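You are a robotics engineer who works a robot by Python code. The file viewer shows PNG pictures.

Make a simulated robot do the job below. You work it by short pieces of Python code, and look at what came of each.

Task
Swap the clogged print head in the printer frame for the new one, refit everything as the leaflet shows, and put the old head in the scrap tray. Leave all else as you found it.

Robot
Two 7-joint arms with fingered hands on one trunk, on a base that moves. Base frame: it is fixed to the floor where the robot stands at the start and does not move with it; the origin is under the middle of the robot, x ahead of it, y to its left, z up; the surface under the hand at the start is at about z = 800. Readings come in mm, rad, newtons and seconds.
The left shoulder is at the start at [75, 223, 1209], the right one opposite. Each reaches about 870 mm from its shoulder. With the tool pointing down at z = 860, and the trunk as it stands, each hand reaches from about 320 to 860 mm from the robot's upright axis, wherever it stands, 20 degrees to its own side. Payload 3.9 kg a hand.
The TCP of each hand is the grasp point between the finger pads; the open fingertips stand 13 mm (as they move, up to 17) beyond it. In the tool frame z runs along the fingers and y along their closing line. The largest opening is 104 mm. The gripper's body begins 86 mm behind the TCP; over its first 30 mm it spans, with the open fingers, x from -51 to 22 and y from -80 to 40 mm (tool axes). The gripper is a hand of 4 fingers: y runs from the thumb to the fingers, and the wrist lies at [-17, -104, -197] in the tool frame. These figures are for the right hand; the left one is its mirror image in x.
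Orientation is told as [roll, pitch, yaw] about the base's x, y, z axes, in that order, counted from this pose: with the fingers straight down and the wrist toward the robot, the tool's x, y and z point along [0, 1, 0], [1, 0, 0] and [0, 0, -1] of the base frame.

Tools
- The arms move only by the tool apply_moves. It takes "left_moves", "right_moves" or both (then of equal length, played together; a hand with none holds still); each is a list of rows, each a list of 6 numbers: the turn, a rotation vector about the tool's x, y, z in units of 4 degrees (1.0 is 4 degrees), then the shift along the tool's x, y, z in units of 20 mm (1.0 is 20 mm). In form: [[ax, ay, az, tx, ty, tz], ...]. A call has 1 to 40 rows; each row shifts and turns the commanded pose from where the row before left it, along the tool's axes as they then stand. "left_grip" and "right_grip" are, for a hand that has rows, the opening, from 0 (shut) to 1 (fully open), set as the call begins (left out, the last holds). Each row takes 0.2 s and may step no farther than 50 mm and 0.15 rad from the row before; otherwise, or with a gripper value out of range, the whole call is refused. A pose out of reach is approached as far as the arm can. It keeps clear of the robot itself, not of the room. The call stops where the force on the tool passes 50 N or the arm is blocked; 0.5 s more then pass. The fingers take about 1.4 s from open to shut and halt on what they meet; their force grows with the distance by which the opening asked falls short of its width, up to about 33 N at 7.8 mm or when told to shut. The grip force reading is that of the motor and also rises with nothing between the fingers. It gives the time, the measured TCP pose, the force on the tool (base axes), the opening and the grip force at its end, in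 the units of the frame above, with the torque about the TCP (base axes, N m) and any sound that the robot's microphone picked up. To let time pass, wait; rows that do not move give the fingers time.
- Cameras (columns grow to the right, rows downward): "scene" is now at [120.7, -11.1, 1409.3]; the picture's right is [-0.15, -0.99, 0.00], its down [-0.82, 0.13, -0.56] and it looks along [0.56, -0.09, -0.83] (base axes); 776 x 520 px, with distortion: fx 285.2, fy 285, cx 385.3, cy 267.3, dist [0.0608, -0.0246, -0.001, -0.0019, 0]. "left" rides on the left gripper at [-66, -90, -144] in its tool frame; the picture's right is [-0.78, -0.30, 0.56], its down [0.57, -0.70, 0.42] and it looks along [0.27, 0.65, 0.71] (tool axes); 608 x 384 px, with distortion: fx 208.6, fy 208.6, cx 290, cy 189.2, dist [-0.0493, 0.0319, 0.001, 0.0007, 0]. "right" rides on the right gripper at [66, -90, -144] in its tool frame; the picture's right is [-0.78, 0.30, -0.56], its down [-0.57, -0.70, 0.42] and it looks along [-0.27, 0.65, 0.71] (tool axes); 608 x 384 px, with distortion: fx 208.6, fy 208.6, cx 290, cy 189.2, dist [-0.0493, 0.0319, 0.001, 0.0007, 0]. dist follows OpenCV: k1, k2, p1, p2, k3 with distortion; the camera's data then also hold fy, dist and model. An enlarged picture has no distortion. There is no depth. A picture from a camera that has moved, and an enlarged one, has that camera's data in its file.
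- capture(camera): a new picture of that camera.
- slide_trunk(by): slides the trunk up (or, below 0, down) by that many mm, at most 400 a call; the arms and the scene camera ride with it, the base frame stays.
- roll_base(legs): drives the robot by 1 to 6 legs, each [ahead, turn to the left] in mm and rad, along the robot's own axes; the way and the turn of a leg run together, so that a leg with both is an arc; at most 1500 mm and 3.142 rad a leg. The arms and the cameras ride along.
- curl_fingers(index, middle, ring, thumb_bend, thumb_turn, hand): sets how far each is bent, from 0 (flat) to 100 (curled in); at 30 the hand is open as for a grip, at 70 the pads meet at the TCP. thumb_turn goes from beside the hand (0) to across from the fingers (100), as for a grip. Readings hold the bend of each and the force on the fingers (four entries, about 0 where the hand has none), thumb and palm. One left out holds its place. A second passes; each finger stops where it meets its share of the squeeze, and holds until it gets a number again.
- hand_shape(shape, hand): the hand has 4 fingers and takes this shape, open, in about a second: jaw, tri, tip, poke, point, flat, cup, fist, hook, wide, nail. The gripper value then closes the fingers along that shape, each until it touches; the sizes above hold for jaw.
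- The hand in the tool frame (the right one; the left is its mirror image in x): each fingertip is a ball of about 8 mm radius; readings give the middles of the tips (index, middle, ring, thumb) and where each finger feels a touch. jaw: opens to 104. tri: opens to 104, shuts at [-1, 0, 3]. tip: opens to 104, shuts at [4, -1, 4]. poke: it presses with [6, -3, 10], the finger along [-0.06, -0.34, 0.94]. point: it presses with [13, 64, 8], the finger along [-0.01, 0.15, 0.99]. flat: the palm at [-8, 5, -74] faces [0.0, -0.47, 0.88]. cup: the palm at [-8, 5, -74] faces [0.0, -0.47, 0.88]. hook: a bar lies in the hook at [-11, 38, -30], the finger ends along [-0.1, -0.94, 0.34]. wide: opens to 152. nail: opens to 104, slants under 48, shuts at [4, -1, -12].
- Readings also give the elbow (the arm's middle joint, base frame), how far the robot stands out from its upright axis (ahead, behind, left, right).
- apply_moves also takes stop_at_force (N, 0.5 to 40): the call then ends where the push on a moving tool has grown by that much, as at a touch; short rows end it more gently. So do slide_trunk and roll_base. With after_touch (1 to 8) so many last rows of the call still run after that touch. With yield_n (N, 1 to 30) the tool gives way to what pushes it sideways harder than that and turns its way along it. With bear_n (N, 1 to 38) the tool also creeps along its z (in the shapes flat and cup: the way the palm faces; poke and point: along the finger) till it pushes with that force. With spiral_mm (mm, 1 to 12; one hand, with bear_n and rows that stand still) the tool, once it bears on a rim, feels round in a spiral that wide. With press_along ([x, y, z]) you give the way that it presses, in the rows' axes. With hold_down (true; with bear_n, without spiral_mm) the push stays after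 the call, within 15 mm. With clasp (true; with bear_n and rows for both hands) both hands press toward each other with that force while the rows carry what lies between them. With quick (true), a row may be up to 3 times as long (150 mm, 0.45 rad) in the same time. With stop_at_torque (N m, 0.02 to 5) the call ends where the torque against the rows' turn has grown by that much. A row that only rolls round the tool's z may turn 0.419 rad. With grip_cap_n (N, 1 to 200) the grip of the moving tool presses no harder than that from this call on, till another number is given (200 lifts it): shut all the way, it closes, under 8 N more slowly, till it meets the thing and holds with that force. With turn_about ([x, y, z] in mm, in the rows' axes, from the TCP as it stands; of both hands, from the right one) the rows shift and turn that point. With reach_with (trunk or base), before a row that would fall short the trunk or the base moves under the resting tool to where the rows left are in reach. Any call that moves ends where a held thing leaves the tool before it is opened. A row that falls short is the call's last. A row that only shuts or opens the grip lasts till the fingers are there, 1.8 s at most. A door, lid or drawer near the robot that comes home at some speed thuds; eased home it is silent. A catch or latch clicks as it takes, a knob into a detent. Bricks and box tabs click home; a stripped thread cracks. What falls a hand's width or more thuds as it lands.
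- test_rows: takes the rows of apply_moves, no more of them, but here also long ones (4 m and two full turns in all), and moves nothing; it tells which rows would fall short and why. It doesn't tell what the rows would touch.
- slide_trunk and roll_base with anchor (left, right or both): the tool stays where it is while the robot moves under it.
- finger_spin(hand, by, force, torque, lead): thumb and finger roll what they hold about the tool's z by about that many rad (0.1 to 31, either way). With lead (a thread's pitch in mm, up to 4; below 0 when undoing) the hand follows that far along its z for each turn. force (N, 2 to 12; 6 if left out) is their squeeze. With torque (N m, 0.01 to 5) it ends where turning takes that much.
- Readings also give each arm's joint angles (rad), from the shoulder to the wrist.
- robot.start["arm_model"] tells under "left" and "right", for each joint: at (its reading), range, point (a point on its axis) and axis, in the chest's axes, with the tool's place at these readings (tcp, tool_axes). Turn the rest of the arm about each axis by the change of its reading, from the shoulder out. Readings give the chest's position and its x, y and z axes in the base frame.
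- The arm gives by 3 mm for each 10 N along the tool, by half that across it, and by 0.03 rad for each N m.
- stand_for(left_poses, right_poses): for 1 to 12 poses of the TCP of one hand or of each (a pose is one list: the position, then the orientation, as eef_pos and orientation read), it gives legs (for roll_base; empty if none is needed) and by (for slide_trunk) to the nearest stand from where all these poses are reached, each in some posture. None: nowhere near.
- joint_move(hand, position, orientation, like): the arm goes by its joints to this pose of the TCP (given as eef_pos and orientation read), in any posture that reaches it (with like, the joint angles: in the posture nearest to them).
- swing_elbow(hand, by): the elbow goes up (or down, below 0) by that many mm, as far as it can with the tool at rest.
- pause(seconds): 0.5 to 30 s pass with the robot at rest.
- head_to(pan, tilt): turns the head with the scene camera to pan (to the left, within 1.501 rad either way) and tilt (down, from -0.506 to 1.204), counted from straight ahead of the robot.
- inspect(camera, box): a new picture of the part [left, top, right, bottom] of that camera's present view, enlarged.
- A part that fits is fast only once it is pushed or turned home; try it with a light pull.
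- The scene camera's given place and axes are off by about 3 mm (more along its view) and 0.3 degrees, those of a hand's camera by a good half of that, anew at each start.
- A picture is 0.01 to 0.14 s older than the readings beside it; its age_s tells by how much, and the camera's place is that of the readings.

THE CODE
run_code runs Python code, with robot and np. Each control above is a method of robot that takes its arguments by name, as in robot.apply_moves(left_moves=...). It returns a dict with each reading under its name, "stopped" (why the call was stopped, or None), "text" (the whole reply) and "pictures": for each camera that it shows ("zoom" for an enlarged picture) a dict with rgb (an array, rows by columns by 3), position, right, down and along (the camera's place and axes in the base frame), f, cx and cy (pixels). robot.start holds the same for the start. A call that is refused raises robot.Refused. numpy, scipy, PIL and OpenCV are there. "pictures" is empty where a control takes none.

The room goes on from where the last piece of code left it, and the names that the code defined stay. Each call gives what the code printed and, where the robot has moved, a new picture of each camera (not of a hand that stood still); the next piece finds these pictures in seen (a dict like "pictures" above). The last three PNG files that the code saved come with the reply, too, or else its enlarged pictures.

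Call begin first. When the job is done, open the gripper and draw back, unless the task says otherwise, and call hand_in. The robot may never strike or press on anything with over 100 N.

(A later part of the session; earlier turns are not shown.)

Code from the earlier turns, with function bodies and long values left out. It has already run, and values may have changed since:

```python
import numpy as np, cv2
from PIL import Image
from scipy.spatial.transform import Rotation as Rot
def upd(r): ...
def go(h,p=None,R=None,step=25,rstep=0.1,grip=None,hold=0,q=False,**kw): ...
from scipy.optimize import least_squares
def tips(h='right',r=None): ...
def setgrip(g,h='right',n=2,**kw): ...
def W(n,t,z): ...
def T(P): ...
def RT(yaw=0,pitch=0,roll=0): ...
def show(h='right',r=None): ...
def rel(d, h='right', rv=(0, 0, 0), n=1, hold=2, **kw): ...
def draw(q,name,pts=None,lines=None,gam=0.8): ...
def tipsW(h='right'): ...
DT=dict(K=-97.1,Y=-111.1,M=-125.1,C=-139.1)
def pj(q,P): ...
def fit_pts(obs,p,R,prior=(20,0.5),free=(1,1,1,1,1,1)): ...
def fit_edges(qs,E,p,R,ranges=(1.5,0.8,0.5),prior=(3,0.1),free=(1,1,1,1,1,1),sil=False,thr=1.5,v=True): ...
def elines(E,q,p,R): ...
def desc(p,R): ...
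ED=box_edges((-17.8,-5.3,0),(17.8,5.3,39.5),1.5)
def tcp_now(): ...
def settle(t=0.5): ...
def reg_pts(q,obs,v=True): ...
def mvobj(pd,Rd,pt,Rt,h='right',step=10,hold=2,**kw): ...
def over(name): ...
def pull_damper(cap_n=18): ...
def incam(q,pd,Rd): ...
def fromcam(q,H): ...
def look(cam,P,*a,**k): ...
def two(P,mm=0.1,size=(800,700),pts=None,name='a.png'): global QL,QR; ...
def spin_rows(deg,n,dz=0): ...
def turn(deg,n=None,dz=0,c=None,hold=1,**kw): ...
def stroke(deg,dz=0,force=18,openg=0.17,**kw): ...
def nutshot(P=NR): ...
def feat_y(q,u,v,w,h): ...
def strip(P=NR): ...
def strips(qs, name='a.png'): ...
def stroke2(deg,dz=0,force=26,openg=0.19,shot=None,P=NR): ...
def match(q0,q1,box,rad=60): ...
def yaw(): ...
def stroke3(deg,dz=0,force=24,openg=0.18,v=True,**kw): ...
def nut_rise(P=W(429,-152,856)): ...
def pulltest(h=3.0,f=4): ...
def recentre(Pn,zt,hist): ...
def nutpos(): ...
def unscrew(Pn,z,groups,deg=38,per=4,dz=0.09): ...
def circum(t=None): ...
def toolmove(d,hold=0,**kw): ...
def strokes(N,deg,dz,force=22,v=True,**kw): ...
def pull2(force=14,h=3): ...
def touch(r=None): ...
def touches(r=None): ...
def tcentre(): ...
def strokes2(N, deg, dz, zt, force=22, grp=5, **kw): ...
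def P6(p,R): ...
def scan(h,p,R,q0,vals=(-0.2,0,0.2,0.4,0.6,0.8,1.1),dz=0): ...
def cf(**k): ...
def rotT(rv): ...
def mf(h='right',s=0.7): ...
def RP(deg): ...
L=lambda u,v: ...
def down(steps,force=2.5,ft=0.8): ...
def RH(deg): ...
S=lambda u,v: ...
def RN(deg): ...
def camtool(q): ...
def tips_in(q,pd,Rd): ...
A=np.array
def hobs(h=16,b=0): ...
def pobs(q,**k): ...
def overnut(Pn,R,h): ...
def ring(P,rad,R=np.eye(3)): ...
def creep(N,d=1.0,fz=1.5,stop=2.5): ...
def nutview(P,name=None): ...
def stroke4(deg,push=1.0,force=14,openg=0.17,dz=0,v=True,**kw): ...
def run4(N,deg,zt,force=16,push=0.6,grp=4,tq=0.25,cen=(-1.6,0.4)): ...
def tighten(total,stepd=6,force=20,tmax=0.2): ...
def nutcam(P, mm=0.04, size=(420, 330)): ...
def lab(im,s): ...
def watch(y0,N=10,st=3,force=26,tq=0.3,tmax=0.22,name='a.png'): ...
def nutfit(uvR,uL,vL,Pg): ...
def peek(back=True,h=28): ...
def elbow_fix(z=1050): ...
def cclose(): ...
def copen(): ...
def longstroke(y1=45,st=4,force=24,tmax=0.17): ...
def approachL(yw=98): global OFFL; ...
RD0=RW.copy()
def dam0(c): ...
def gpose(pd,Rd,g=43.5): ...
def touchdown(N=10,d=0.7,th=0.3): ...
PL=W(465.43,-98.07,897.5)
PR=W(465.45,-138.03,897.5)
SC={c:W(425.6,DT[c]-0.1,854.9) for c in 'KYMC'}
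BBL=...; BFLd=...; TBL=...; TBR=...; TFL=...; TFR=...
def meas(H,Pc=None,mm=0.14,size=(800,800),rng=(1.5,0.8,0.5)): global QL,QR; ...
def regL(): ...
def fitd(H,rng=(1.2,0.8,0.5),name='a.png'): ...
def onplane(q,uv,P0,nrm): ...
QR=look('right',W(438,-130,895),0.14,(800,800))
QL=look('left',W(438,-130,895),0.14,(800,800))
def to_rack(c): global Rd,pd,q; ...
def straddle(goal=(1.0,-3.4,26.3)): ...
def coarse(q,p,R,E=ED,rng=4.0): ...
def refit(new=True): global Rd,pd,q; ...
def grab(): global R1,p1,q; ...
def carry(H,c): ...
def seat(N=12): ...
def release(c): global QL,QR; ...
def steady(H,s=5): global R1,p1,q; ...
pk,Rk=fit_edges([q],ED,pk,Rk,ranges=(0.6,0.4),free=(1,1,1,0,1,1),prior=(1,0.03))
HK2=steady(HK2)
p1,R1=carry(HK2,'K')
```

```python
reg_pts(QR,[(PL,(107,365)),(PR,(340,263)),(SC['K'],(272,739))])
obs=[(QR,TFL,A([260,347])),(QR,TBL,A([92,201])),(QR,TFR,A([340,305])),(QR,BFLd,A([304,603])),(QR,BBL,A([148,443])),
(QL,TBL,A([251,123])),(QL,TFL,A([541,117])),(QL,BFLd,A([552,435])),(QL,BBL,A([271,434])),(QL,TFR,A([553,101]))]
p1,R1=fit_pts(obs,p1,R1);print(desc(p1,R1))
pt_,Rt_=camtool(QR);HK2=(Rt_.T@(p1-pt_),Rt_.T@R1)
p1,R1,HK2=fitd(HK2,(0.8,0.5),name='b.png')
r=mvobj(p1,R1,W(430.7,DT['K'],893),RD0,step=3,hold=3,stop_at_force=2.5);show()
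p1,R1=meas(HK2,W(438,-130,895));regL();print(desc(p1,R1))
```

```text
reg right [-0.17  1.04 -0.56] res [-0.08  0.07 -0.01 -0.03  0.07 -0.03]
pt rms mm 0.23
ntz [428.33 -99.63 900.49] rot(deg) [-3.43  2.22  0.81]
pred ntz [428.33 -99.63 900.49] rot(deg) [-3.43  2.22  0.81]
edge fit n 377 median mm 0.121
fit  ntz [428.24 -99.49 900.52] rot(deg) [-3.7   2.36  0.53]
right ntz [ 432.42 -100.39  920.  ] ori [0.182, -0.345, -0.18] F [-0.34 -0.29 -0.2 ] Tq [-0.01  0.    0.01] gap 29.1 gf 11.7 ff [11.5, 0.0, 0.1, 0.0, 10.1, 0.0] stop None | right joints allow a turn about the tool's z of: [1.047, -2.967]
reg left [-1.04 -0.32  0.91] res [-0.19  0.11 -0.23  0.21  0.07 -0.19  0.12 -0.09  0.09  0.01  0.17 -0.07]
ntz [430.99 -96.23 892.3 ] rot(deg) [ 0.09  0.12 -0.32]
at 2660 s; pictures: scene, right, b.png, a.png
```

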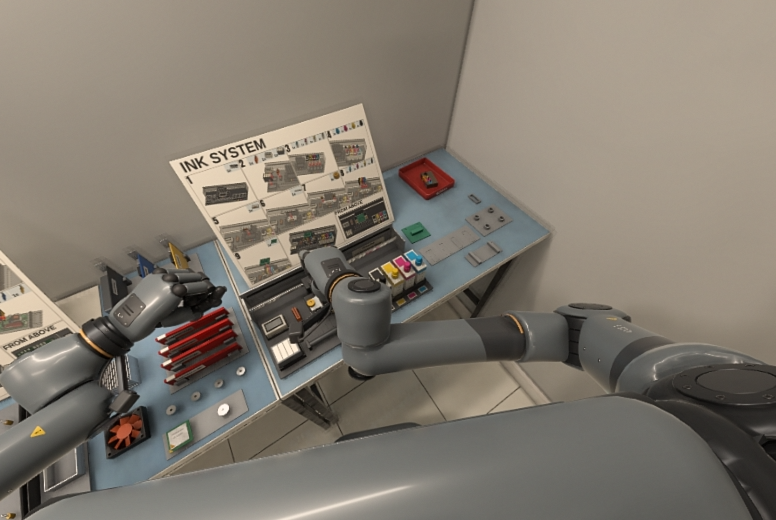

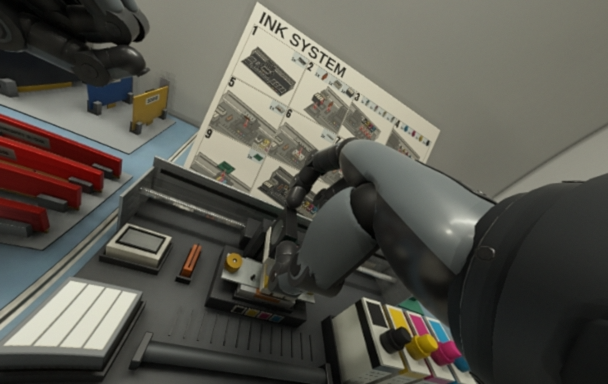

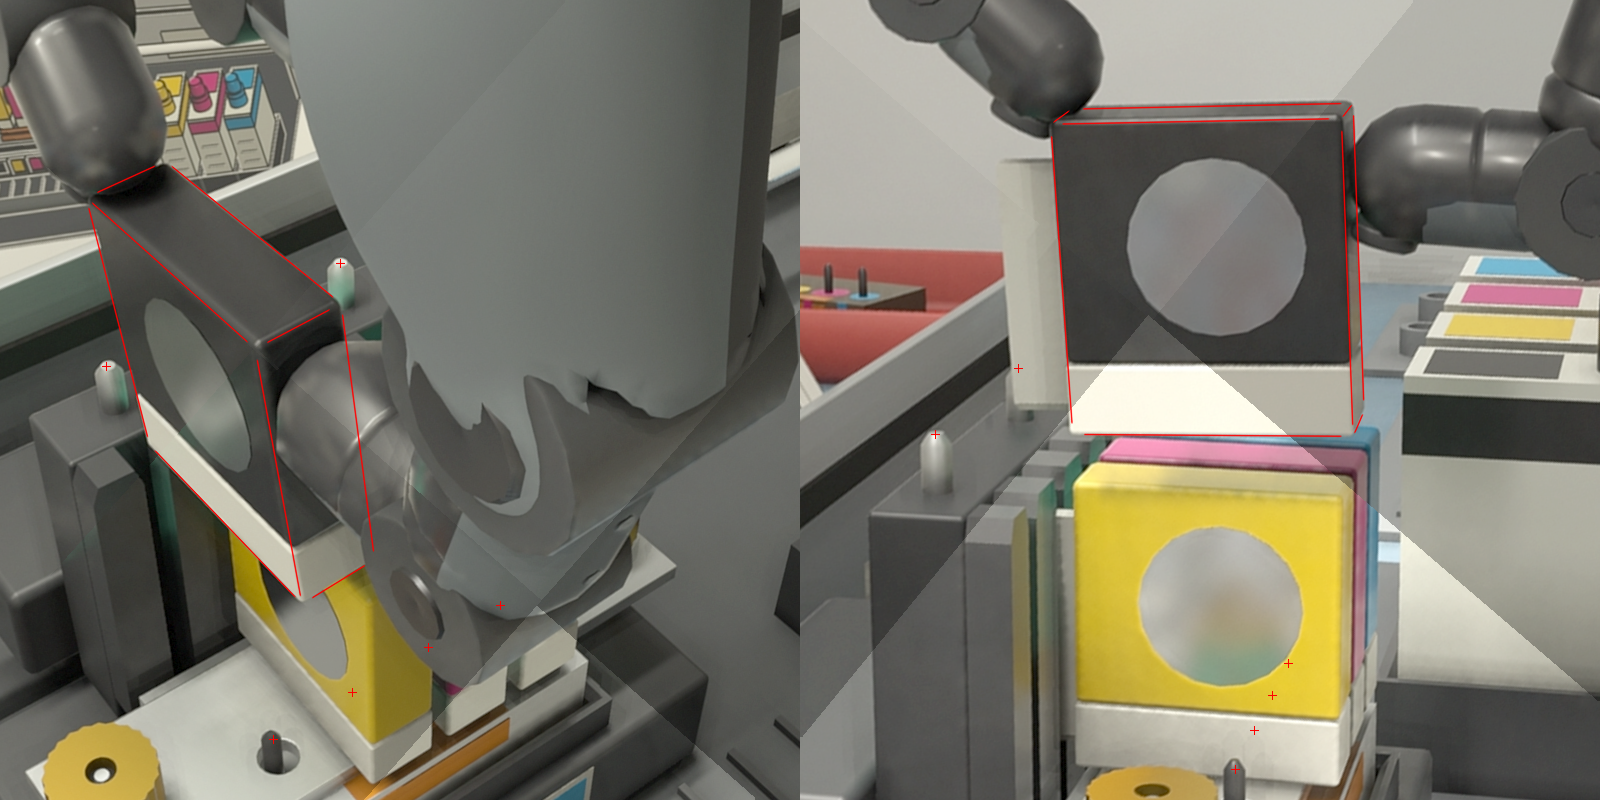

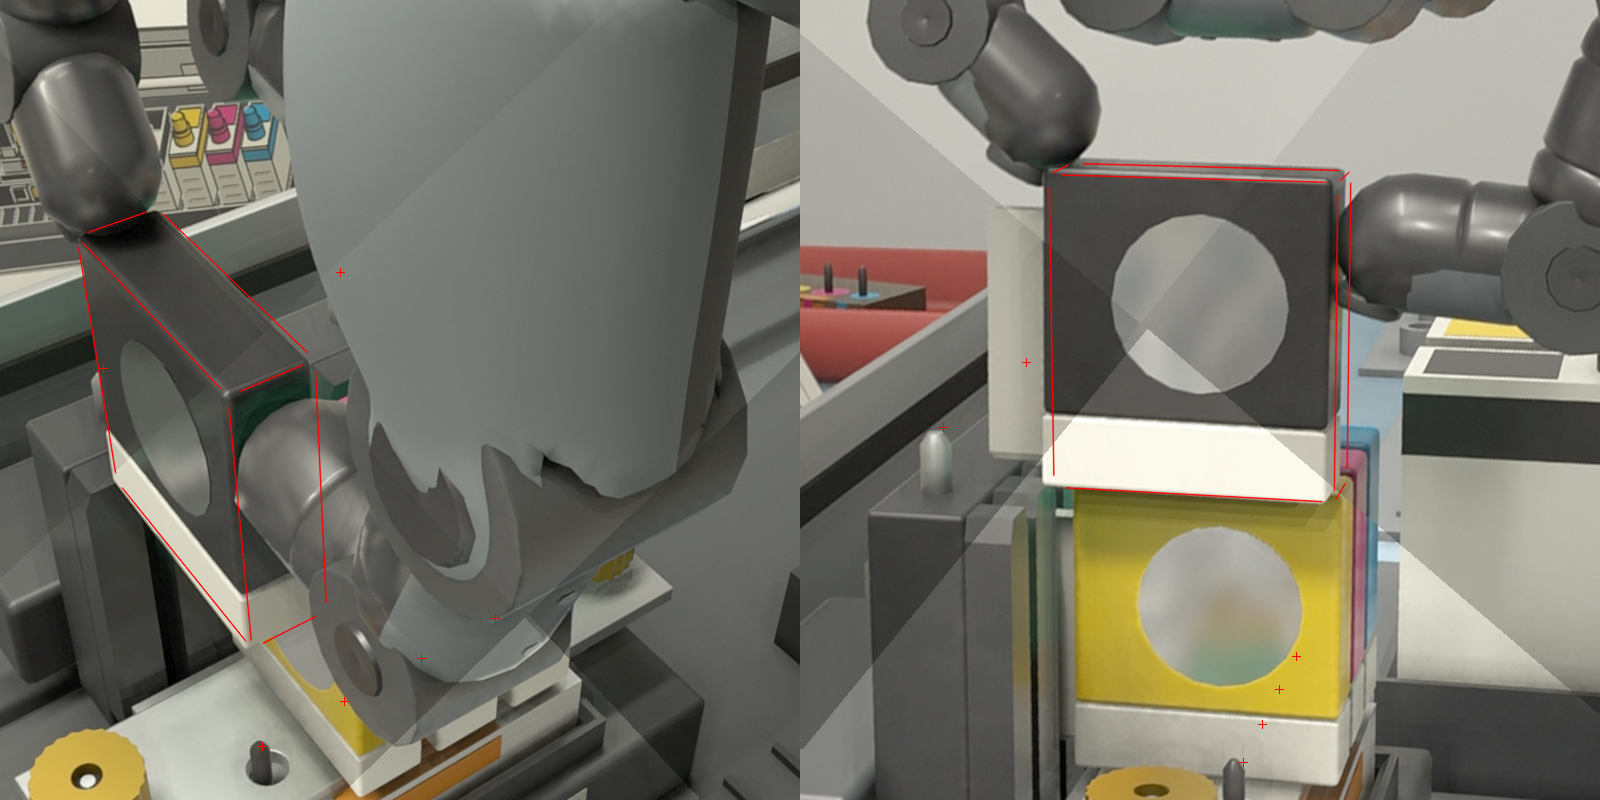

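```python
def joint(H,obs,it=3):
    q0=QR['position'].copy()
    pt_,Rt_=camtool(QR);pp,Rp=pt_+Rt_@H[0],Rt_@H[1]
    pr_,Rr_=fit_edges([QR],ED,pp,Rp,ranges=(0.8,0.5),prior=(0.4,0.02),v=False)
    x=np.zeros(3)
    for i in range(it):
        pl,Rl=fit_edges([QL],ED,coarse(QL,pr_+x,Rr_,rng=2.5),Rr_,ranges=(0.8,0.5),prior=(1,0.02),free=(1,0,1,0,1,0),v=False)
        def f(y):
            QR['position']=q0+y;d=pr_+y-pl;v=pl-QL['position'];v/=np.linalg.norm(v);d=d-v*(d@v)
            return np.r_[np.concatenate([(pj(QR,P)[0]-uv)*np.linalg.norm(P-q0)/QR['f']/0.15 for P,uv in obs]),d/0.25,y/1.5]
        s=least_squares(f,x);x=s.x
    QR['position']=q0+x;print('joint',T(x),np.round(s.fun,1))
    return (Rt_.T@(pr_-pt_),Rt_.T@Rr_)
HK2=joint(HK2,[(SC['K'],(260,749))])
p1,R1,HK2=fitd(HK2,(0.8,0.5),name='b.png')
def onz_(q,uv,z): return onplane(q,uv,A([0,0,z]),A([0,0,1.]))
WBL=onz_(QR,(27,424),890.0);NUT=onz_(QR,(87,772),861);print(T(WBL),T(NUT))
```

```text
joint [-1.23  0.29  2.27] [ 0.   0.2 -0.1  0.1 -0.5 -0.8 -0.2  1.5]
pred ntz [431.06 -95.97 893.08] rot(deg) [ 1.28  0.6  -0.18]
edge fit n 344 median mm 0.061
fit  ntz [431.04 -95.92 893.28] rot(deg) [ 0.73 -0.58 -0.5 ]
[470.42 -87.41 890.  ] [431.88 -73.73 861.  ]
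at 2660 s; pictures: b.png
```

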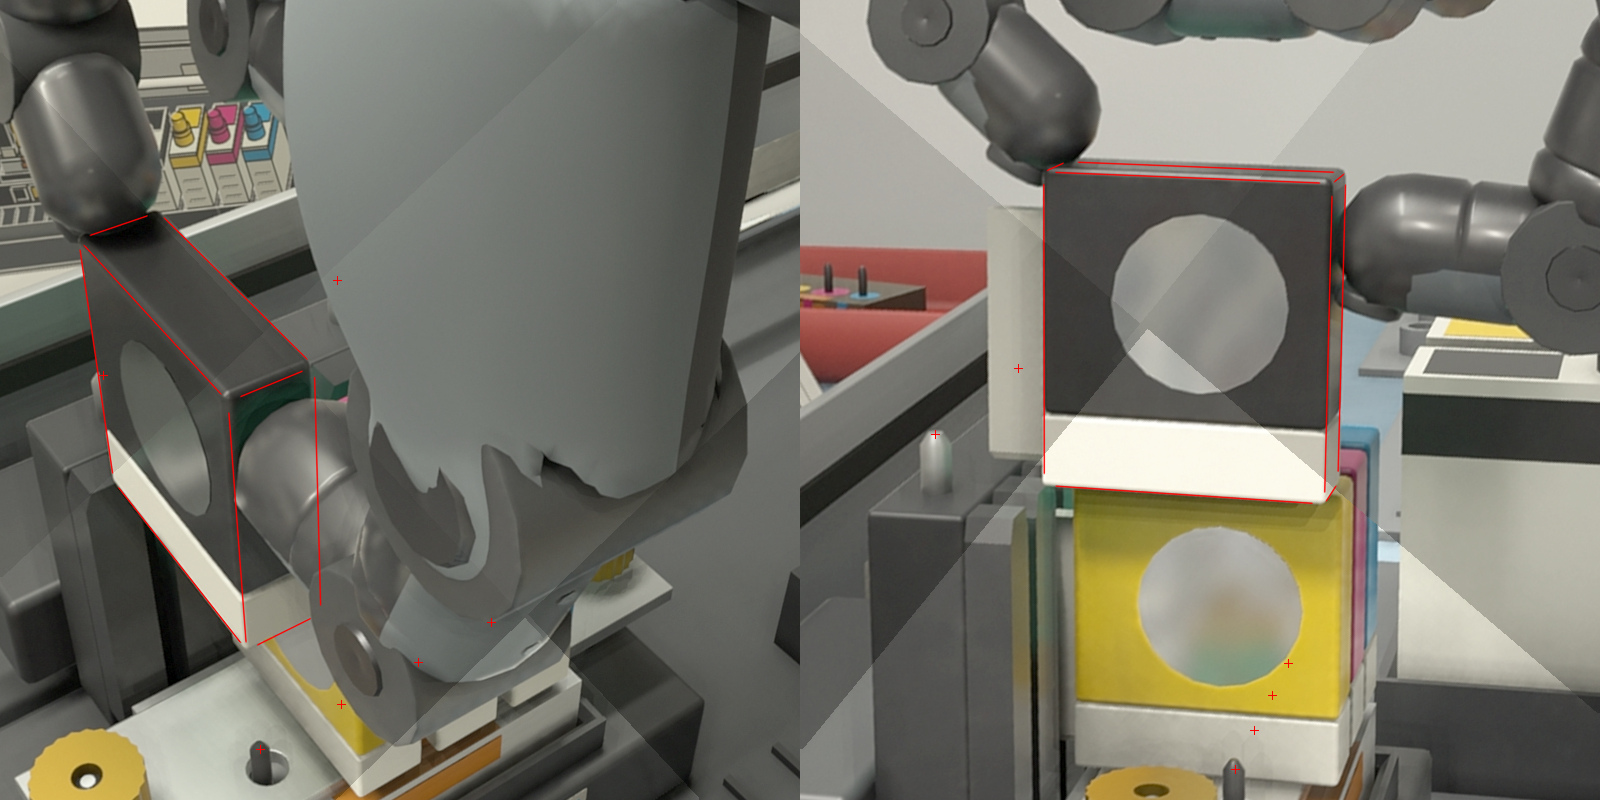

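```python
r=rel((0,-1.0,-2),n=2,hold=2,stop_at_force=2.5);show()
r=creep(10,3.0,1.2,2.0)
p1,R1=meas(HK2,W(438,-130,895));regL();print(desc(p1,R1))
```

```text
right ntz [ 433.18 -101.15  917.9 ] ori [0.181, -0.344, -0.179] F [-0.09  0.04 -1.3 ] Tq [-0.01 -0.02  0.  ] gap 29.1 gf 12.1 ff [11.6, 0.0, 0.0, 0.1, 10.2, 0.1] stop None | right joints allow a turn about the tool's z of: [1.047, -2.967]
[ 432.04 -101.53  916.1 ] [-0.19 -0.06 -0.02] [11.6, 0.0, 0.0, 0.0, 10.1, 0.1] False False [[6.3, 19.0, -3.1], None, None, [-3.4, -18.8, -5.1]]
[434.09 -99.81 913.8 ] [-0.02 -0.19 -0.23] [11.5, 0.0, 0.0, 0.1, 10.2, 0.1] False False [[6.5, 19.0, -3.0], None, None, [-2.9, -18.7, -4.9]]
[ 433.09 -101.11  909.6 ] [ 0.07  0.23 -0.54] [13.6, 0.0, 0.0, 0.0, 11.4, 0.0] False False [[6.8, 17.1, -5.0], None, None, [-3.6, -19.0, -5.1]]
[ 433.35 -101.01  906.2 ] [ 0.31  0.39 -0.14] [13.6, 0.1, 0.0, 0.0, 11.5, 0.0] False False [[6.3, 18.3, -4.4], None, None, [-3.9, -19.4, -4.9]]
[432.62 -99.93 901.4 ] [ 0.54 -0.32 -0.06] [13.8, 0.1, 0.0, 0.0, 11.4, 0.0] False False [[6.5, 17.9, -4.3], None, None, [-4.8, -19.1, -5.1]]
[432.43 -99.63 900.2 ] [ 0.08  0.06 -0.19] [13.8, 0.0, 0.0, 0.0, 11.2, 0.0] False False [[7.2, 18.1, -4.6], None, None, [-3.4, -19.2, -5.1]]
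[ 432.74 -100.42  898.2 ] [-0.07  0.07 -0.15] [13.5, 0.0, 0.1, 0.0, 11.8, 0.0] False False [[5.0, 17.6, -4.2], None, None, [-2.6, -19.1, -3.6]]
[ 432.03 -100.54  894.7 ] [-0.17  0.13  0.2 ] [13.4, 0.0, 0.0, 0.0, 11.8, 0.0] False False [[5.8, 16.6, -4.9], None, None, [-3.2, -20.1, -4.0]]
[ 432.69 -100.28  892.9 ] [-0.26  0.08  0.21] [13.4, 0.1, 0.0, 0.0, 11.9, 0.1] False False [[5.5, 16.9, -5.2], None, None, [-3.2, -20.1, -3.2]]
[ 432.76 -100.86  887.7 ] [ 0.22  0.44 -0.46] [12.2, 0.1, 0.1, 0.0, 10.5, 0.0] False False [[6.3, 16.8, -5.1], None, None, [-4.6, -19.9, -3.6]]
reg left [-1.04 -0.32  0.91] res [-0.19  0.1  -0.23  0.21  0.07 -0.2   0.12 -0.09  0.1   0.02  0.17 -0.06]
ntz [431.23 -97.68 859.53] rot(deg) [ 0.73 -0.59 -0.41]
at 2671 s; pictures: scene, right, a.png
```

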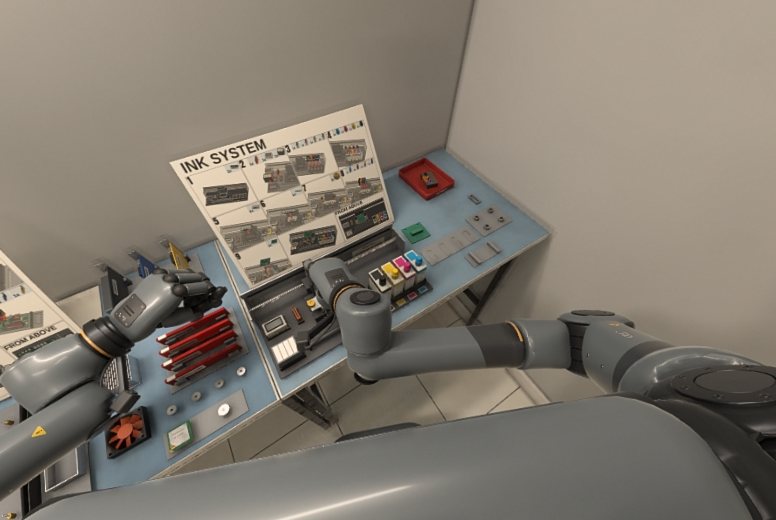

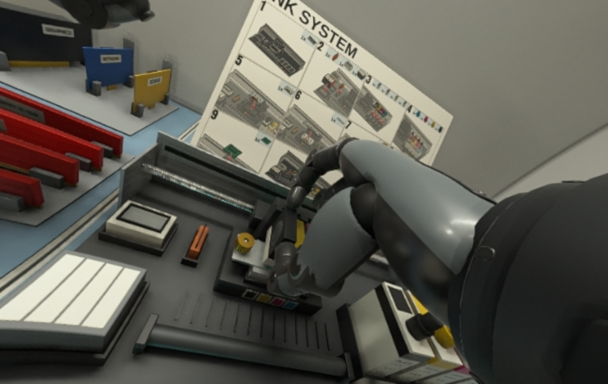

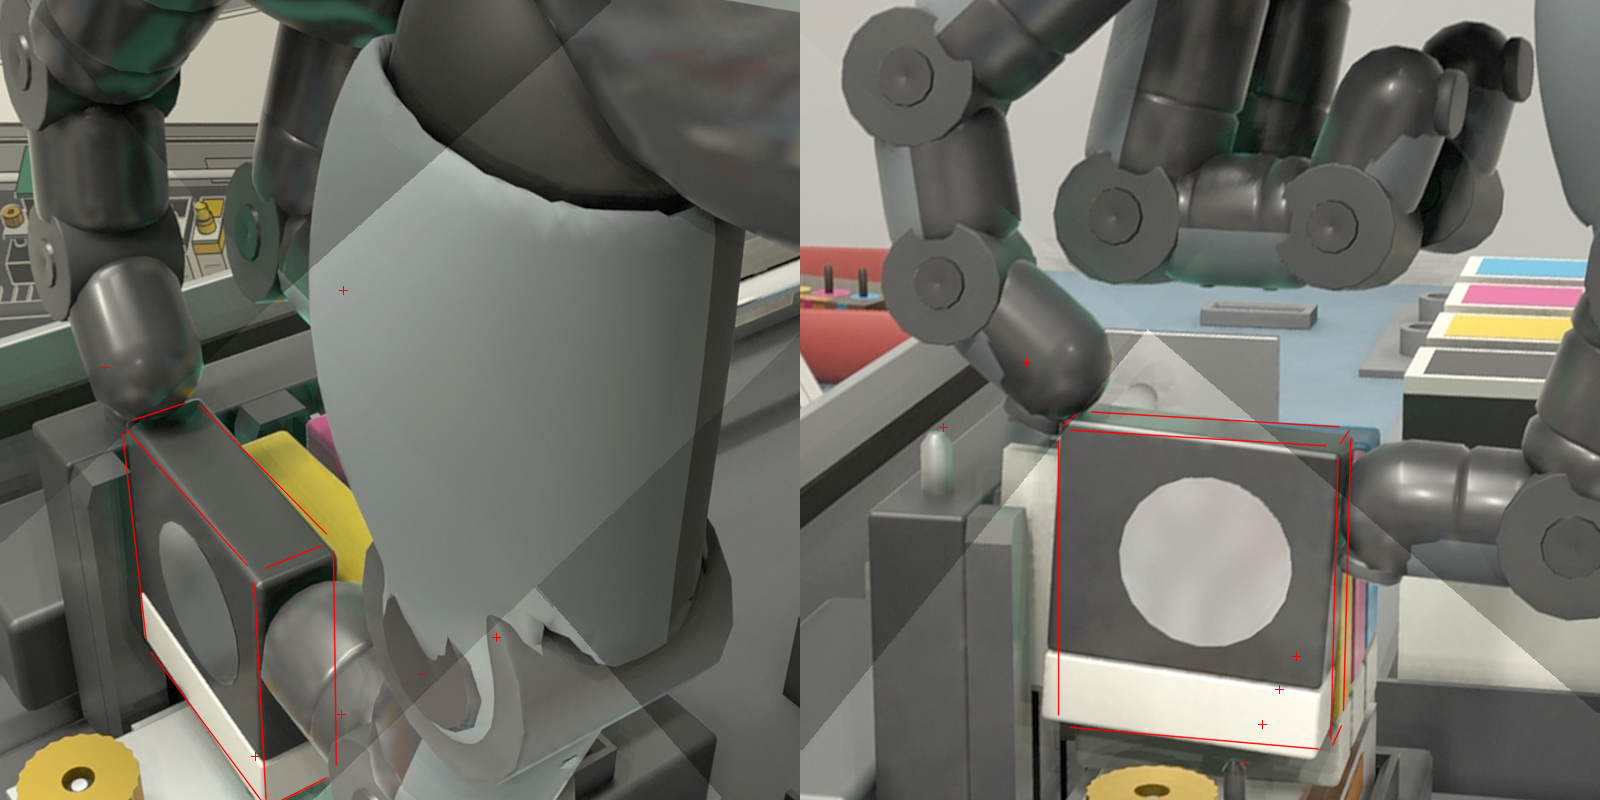

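```python
reg_pts(QR,[(WBL,(34,426)),(NUT,(79,777))])
obs=[(QR,TFL,A([258,582])),(QR,TBL,A([123,428])),(QR,TFR,A([336,551])),(QR,TBR,A([196,400])),(QR,BBL,A([147,641])),
(QL,TBL,A([261,428])),(QL,TFL,A([538,454])),(QL,BFLd,A([516,751])),(QL,BBL,A([242,716])),(QL,TFR,A([552,437]))]
p1,R1=fit_pts(obs,p1,R1);print(desc(p1,R1))
pt_,Rt_=camtool(QR);HK2=(Rt_.T@(p1-pt_),Rt_.T@R1)
p1,R1,HK2=fitd(HK2,(0.8,0.5),name='b.png')
print('socket',T(p1+R1@A([-5.7,0,0])), 'balls',(R1.T@((pt_+tips()@Rt_.T)-p1).T).T[[0,3]])
```

```text
reg right [0.55 0.53 1.09] res [-0.04 -0.04  0.02  0.02]
pt rms mm 0.32
ntz [431.87 -97.5  860.82] rot(deg) [-0.45 -3.3  -0.13]
pred ntz [431.87 -97.5  860.82] rot(deg) [-0.45 -3.3  -0.13]
edge fit n 366 median mm 0.137
fit  ntz [431.96 -97.11 860.65] rot(deg) [ 0.57 -3.89 -0.73]
socket [426.28 -97.03 860.27] balls [[ 20.21   1.16  46.81]
 [-25.2    0.11  33.14]]
at 2671 s; pictures: b.png
```

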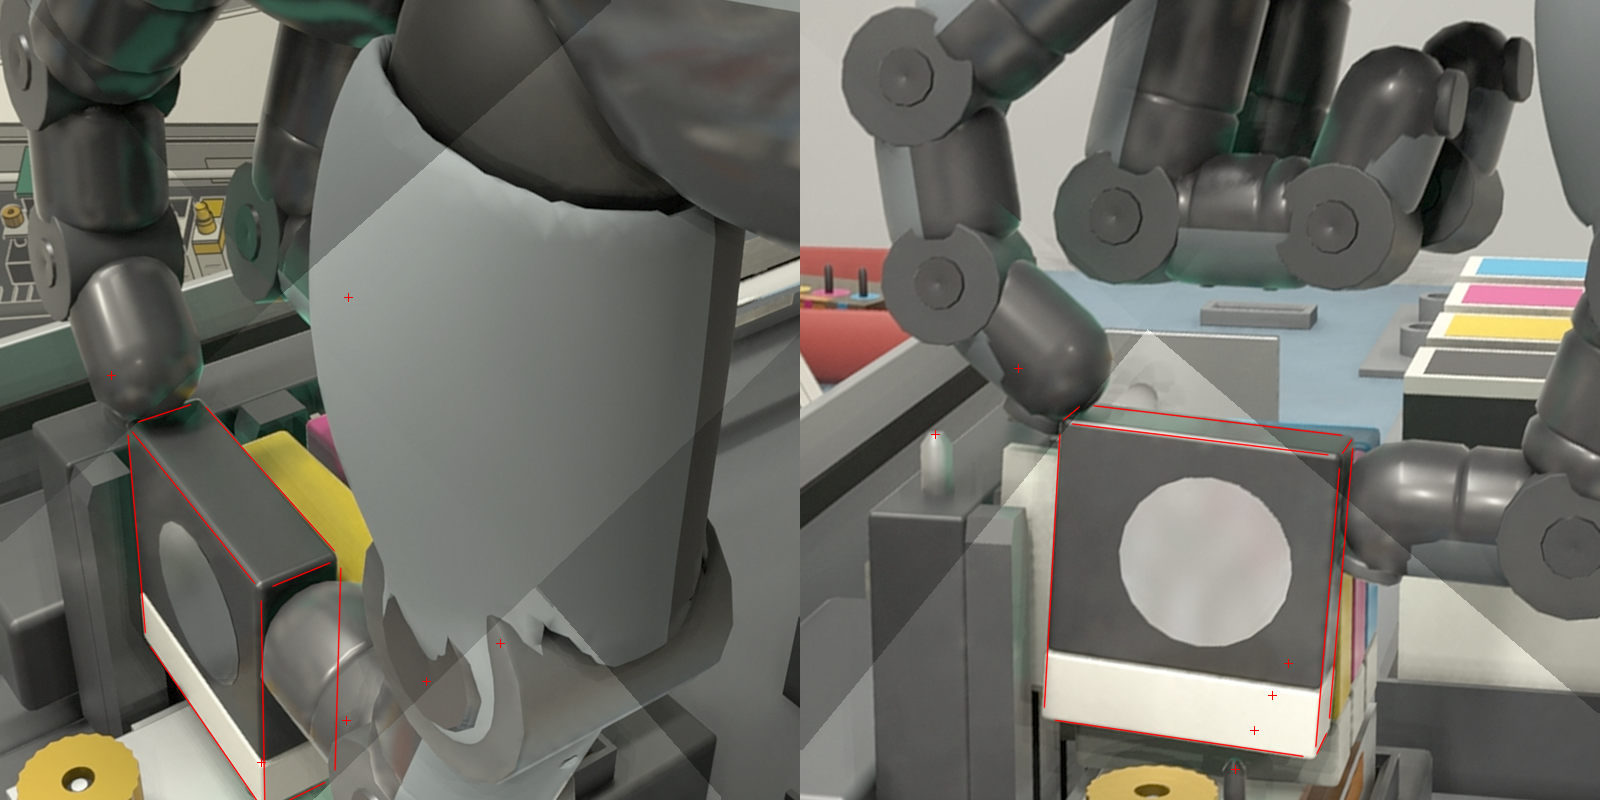

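```python
Rt2=Rot.from_rotvec(W(0,np.radians(-2.3),np.radians(-0.4))).as_matrix()@RD0
r=mvobj(p1,R1,W(431.25,-97.2,859.5),Rt2,step=3,hold=3,stop_at_force=2.5);show()
r=seat(6)
p1,R1=meas(HK2,W(438,-130,895));regL();print(desc(p1,R1),touches())
```

```text
right ntz [ 434.   -100.53  887.8 ] ori [0.164, -0.323, -0.166] F [-0.58 -0.08 -0.8 ] Tq [ 0.06 -0.03 -0.02] gap 29.9 gf 11.6 ff [12.0, 0.0, 0.0, 0.1, 10.4, 0.1] stop None | right joints allow a turn about the tool's z of: [1.222, -3.142]
[432.43 -99.63 885.5 ] [ 0.26  0.24 -0.29] [12.0, 0.0, 0.0, 0.0, 10.4, 0.1] False False
[ 432.19 -100.18  885.1 ] [ 0.62  0.08 -0.34] [12.5, 0.0, 0.0, 0.0, 10.9, 0.1] False False
[432.4  -99.94 884.9 ] [ 0.42  0.43 -0.34] [12.6, 0.0, 0.0, 0.0, 10.9, 0.0] False False
[432.4  -99.94 884.9 ] [-0.25  0.17 -0.12] [12.6, 0.0, 0.1, 0.0, 10.9, 0.0] False False
[ 432.63 -100.91  882.5 ] [ 0.06  0.21 -0.1 ] [12.6, 0.1, 0.0, 0.0, 10.9, 0.0] False False
[ 433.59 -100.46  880.2 ] [-0.25 -0.15 -0.26] [12.6, 0.1, 0.0, 0.0, 10.9, 0.0] False False
reg left [-1.04 -0.33  0.91] res [-0.19  0.11 -0.24  0.21  0.07 -0.2   0.12 -0.09  0.09  0.02  0.17 -0.06]
ntz [432.3  -98.93 853.67] rot(deg) [-0.08 -2.39 -0.23] [[7.3, 16.5, -5.3], None, None, [-3.3, -20.1, -3.3]]
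at 2678 s; pictures: scene, right, a.png
```

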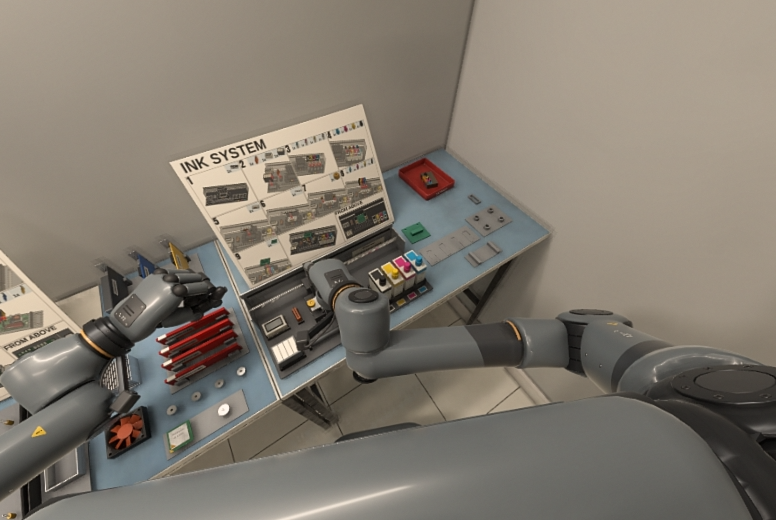

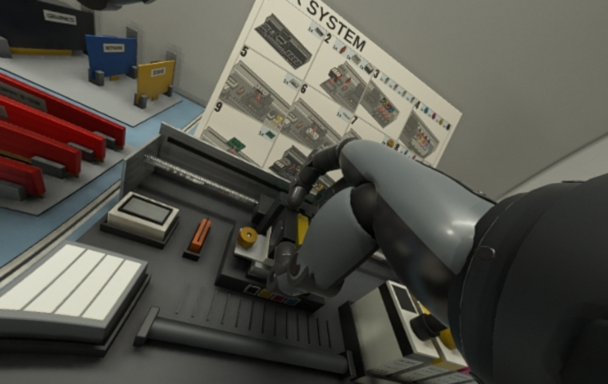

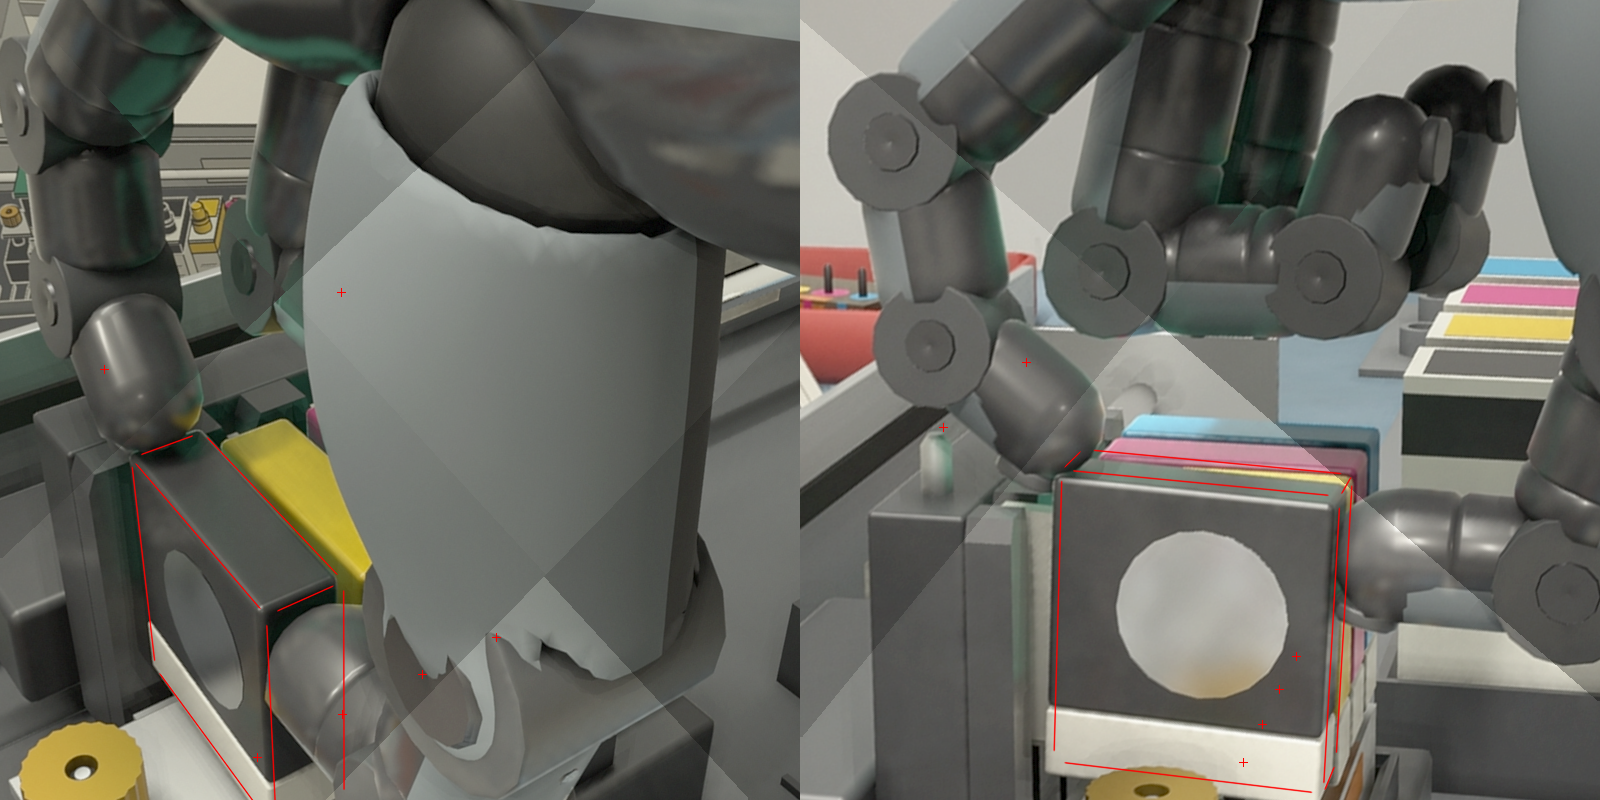

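```python
r=seat(6)
p1,R1=meas(HK2,W(438,-115,880));print(desc(p1,R1),touches())
```

```text
[433.46 -99.75 880.6 ] [ 0.36  0.06 -0.09] [12.6, 0.0, 0.0, 0.0, 10.9, 0.1] False False
[ 432.91 -101.03  879.2 ] [ 0.08  0.21 -0.05] [11.2, 0.0, 0.0, 0.1, 9.9, 0.0] False False
[ 433.99 -100.3   879.1 ] [0.14 0.73 0.03] [11.4, 0.1, 0.1, 0.0, 9.4, 0.0] False False
[ 433.28 -100.43  877.6 ] [0.2  0.45 0.18] [16.0, 0.2, 0.1, 0.0, 10.5, 0.0] False right joints allow a turn about the tool's z of: [1.222, -3.316] / heard: snap
ntz [432.02 -98.24 848.6 ] rot(deg) [ 0.04 -2.55 -0.2 ] [[6.1, 18.8, -3.5], None, None, [-0.4, -19.1, -5.3]]
at 2682 s; pictures: scene, right, a.png
```

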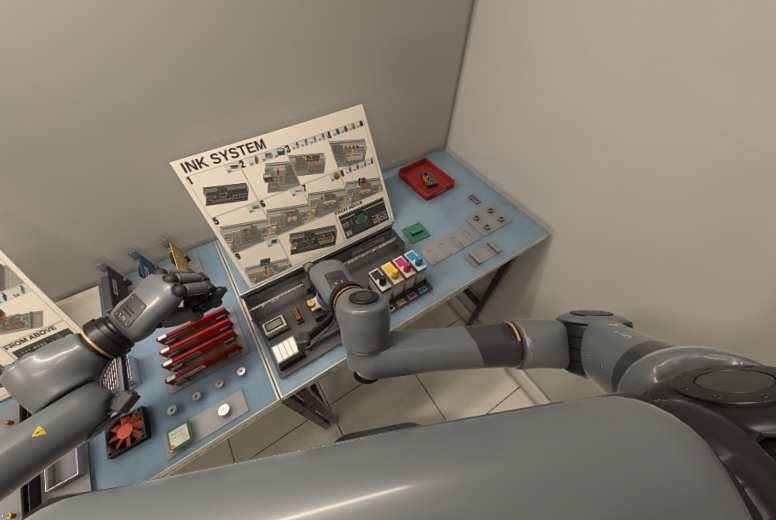

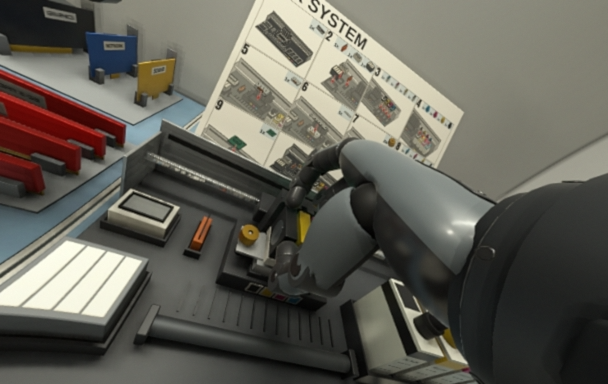

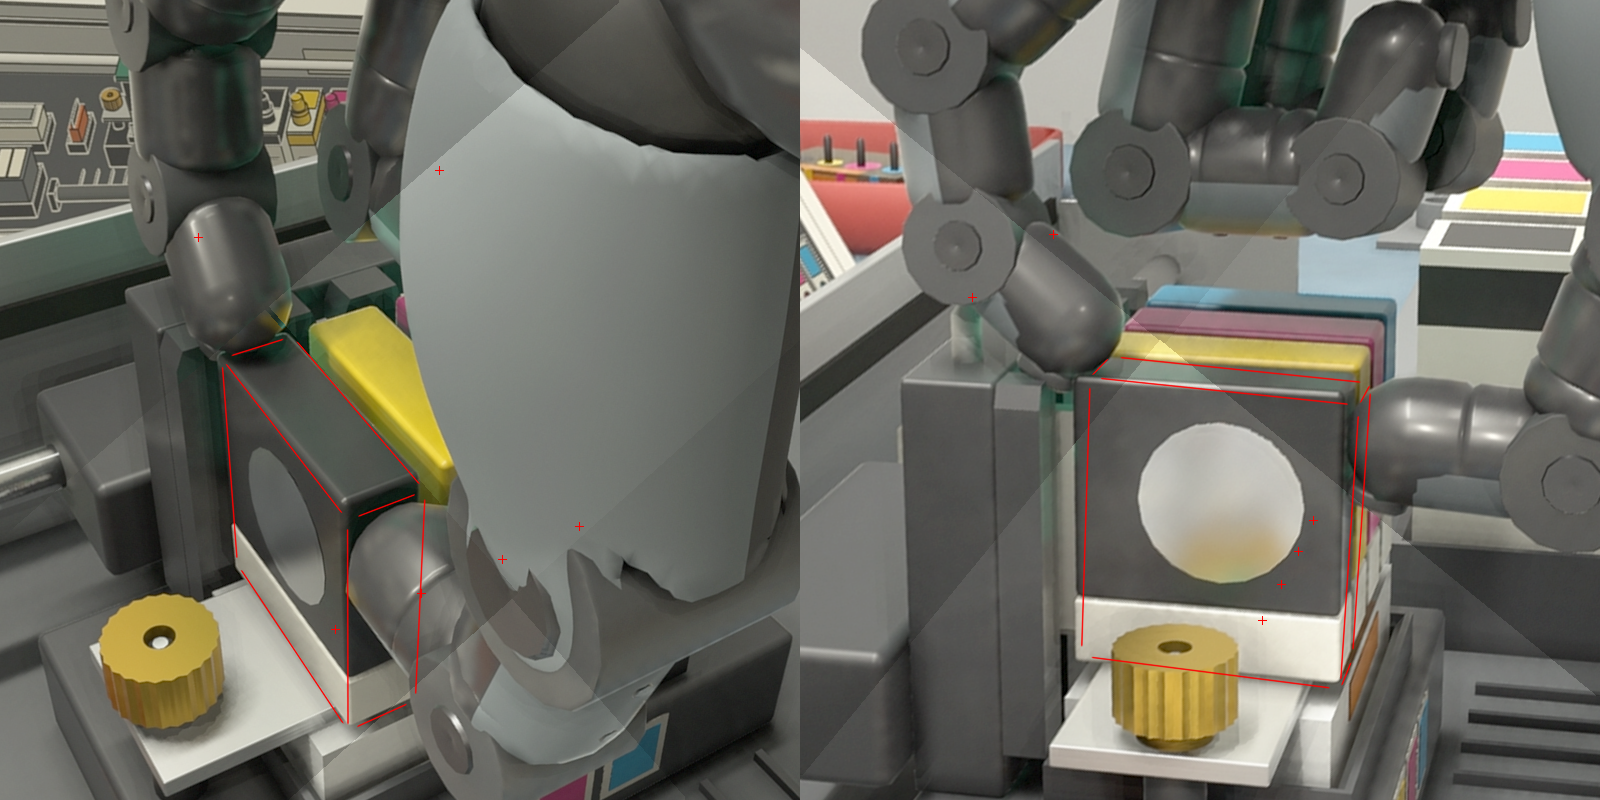

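```python
r=setgrip(0.36,n=4);show();print(touches())
r=rel((0,0,8),n=4,hold=1,stop_at_force=3);show();print(touches())
assert not r['stopped']
r=rel((0,0,60),n=8,hold=2,stop_at_force=4);show()
QR=look('right',W(438,-118,875),0.14,(800,800));QL=look('left',W(438,-118,875),0.14,(800,800));QL['position']=QL['position']+W(-1.04,-0.32,0.91)
ims=[draw(q_,'a.png',lines=sum([elines(ED,q_,W(431.3,DT[c],850.2),RD0) for c in 'K'],[]),gam=0.7) for q_ in (QR,QL)]
Image.fromarray(np.hstack(ims)).save('a.png')
```

```text
right ntz [ 432.79 -100.55  878.  ] ori [0.163, -0.323, -0.166] F [-1.42  0.51  0.7 ] Tq [ 0.01 -0.08 -0.01] gap 37.8 gf 0.0 ff [1.8, 0.0, 0.1, 0.0, 0.0, 0.0] stop None | right joints allow a turn about the tool's z of: [1.222, -3.316]
[[8.6, 35.2, -6.8], None, None, None]
right ntz [ 431.43 -101.16  885.6 ] ori [0.163, -0.323, -0.166] F [-0.14 -0.81 -0.2 ] Tq [0.01 0.02 0.  ] gap 37.8 gf 0.1 ff [0.1, 0.0, 0.1, 0.1, 0.1, 0.1] stop None | right joints allow a turn about the tool's z of: [1.222, -3.142]
[None, None, None, None]
right ntz [ 433.91 -101.47  946.  ] ori [0.163, -0.323, -0.166] F [ 0.5  -0.11  0.2 ] Tq [ 0.02 -0.01  0.02] gap 37.5 gf 0.1 ff [0.0, 0.0, 0.0, 0.0, 0.0, 0.0] stop None | right joints allow a turn about the tool's z of: [1.047, -1.571]
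at 2688 s; pictures: scene, right, a.png
```

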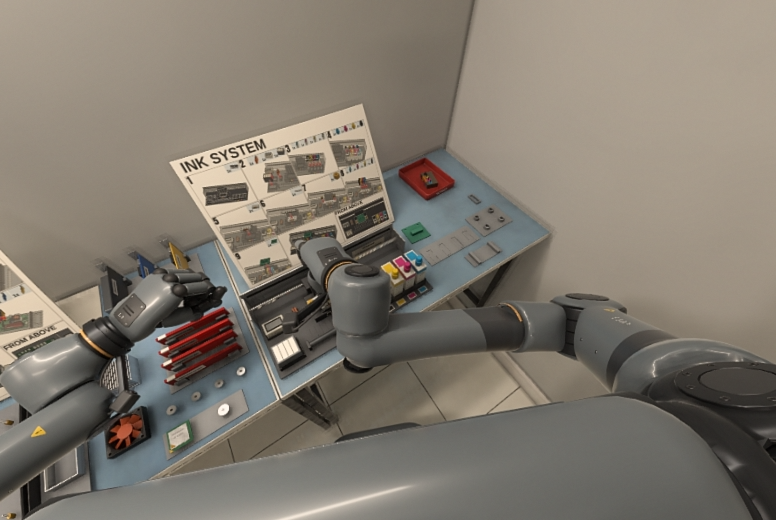

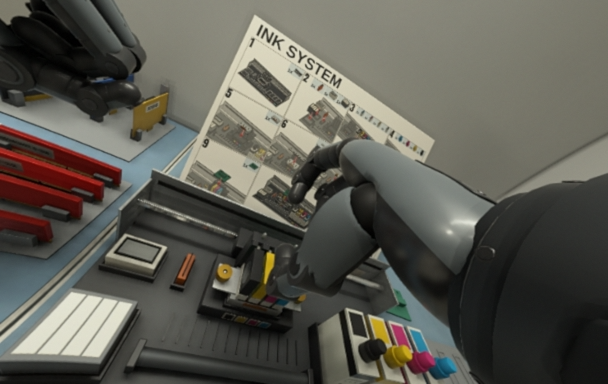

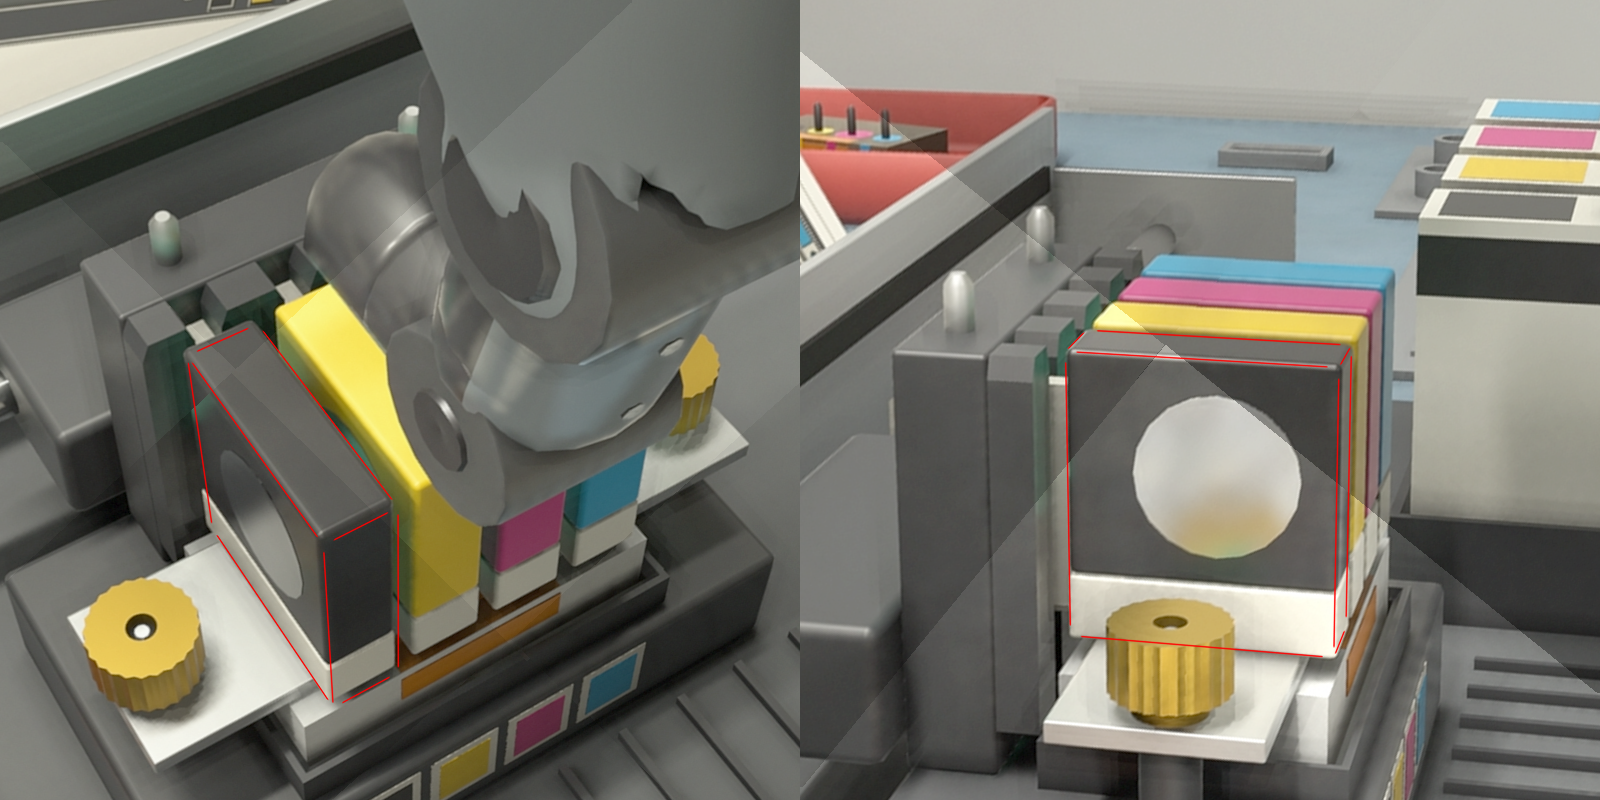

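```python
QL0=look('left',W(431,-118,885),0.08,(800,600))
r=rel((0,0,15),n=2,hold=1)
r=upd(robot.hand_shape(shape='poke',hand='right'));print(tips())
Rp=RT(0);tipP=A([6,-3,10.])
def over(c,z): return W(427,DT[c],z)-Rp@tipP
r=go('right',over('K',915),Rp,step=10,hold=2,q=True,stop_at_force=4);show()
print(tipsW())
two(W(431,-110,900),0.14,(800,700))
```

```text
[[  6.   -6.5  -0.2]
 [-11.2  -3.3 -43. ]
 [-30.2  -6.5 -50.6]
 [ 18.1   2.2 -34.1]]
right ntz [ 428.82 -102.42  924.8 ] ori [0.003, 0.0, -0.004] F [-0.91  0.18  0.4 ] Tq [-0.01 -0.01 -0.01] gap 0.0 gf 0.0 ff [0.0, 0.0, 0.1, 0.1, 0.0, 0.0] stop None | right joints allow a turn about the tool's z of: [0.698, -4.189]
[[420.68  77.32 928.32]
 [435.42  64.57 970.56]
 [439.91  46.02 977.31]
 [428.36  93.91 958.35]]
at 2693 s; pictures: scene, right, a.png
```

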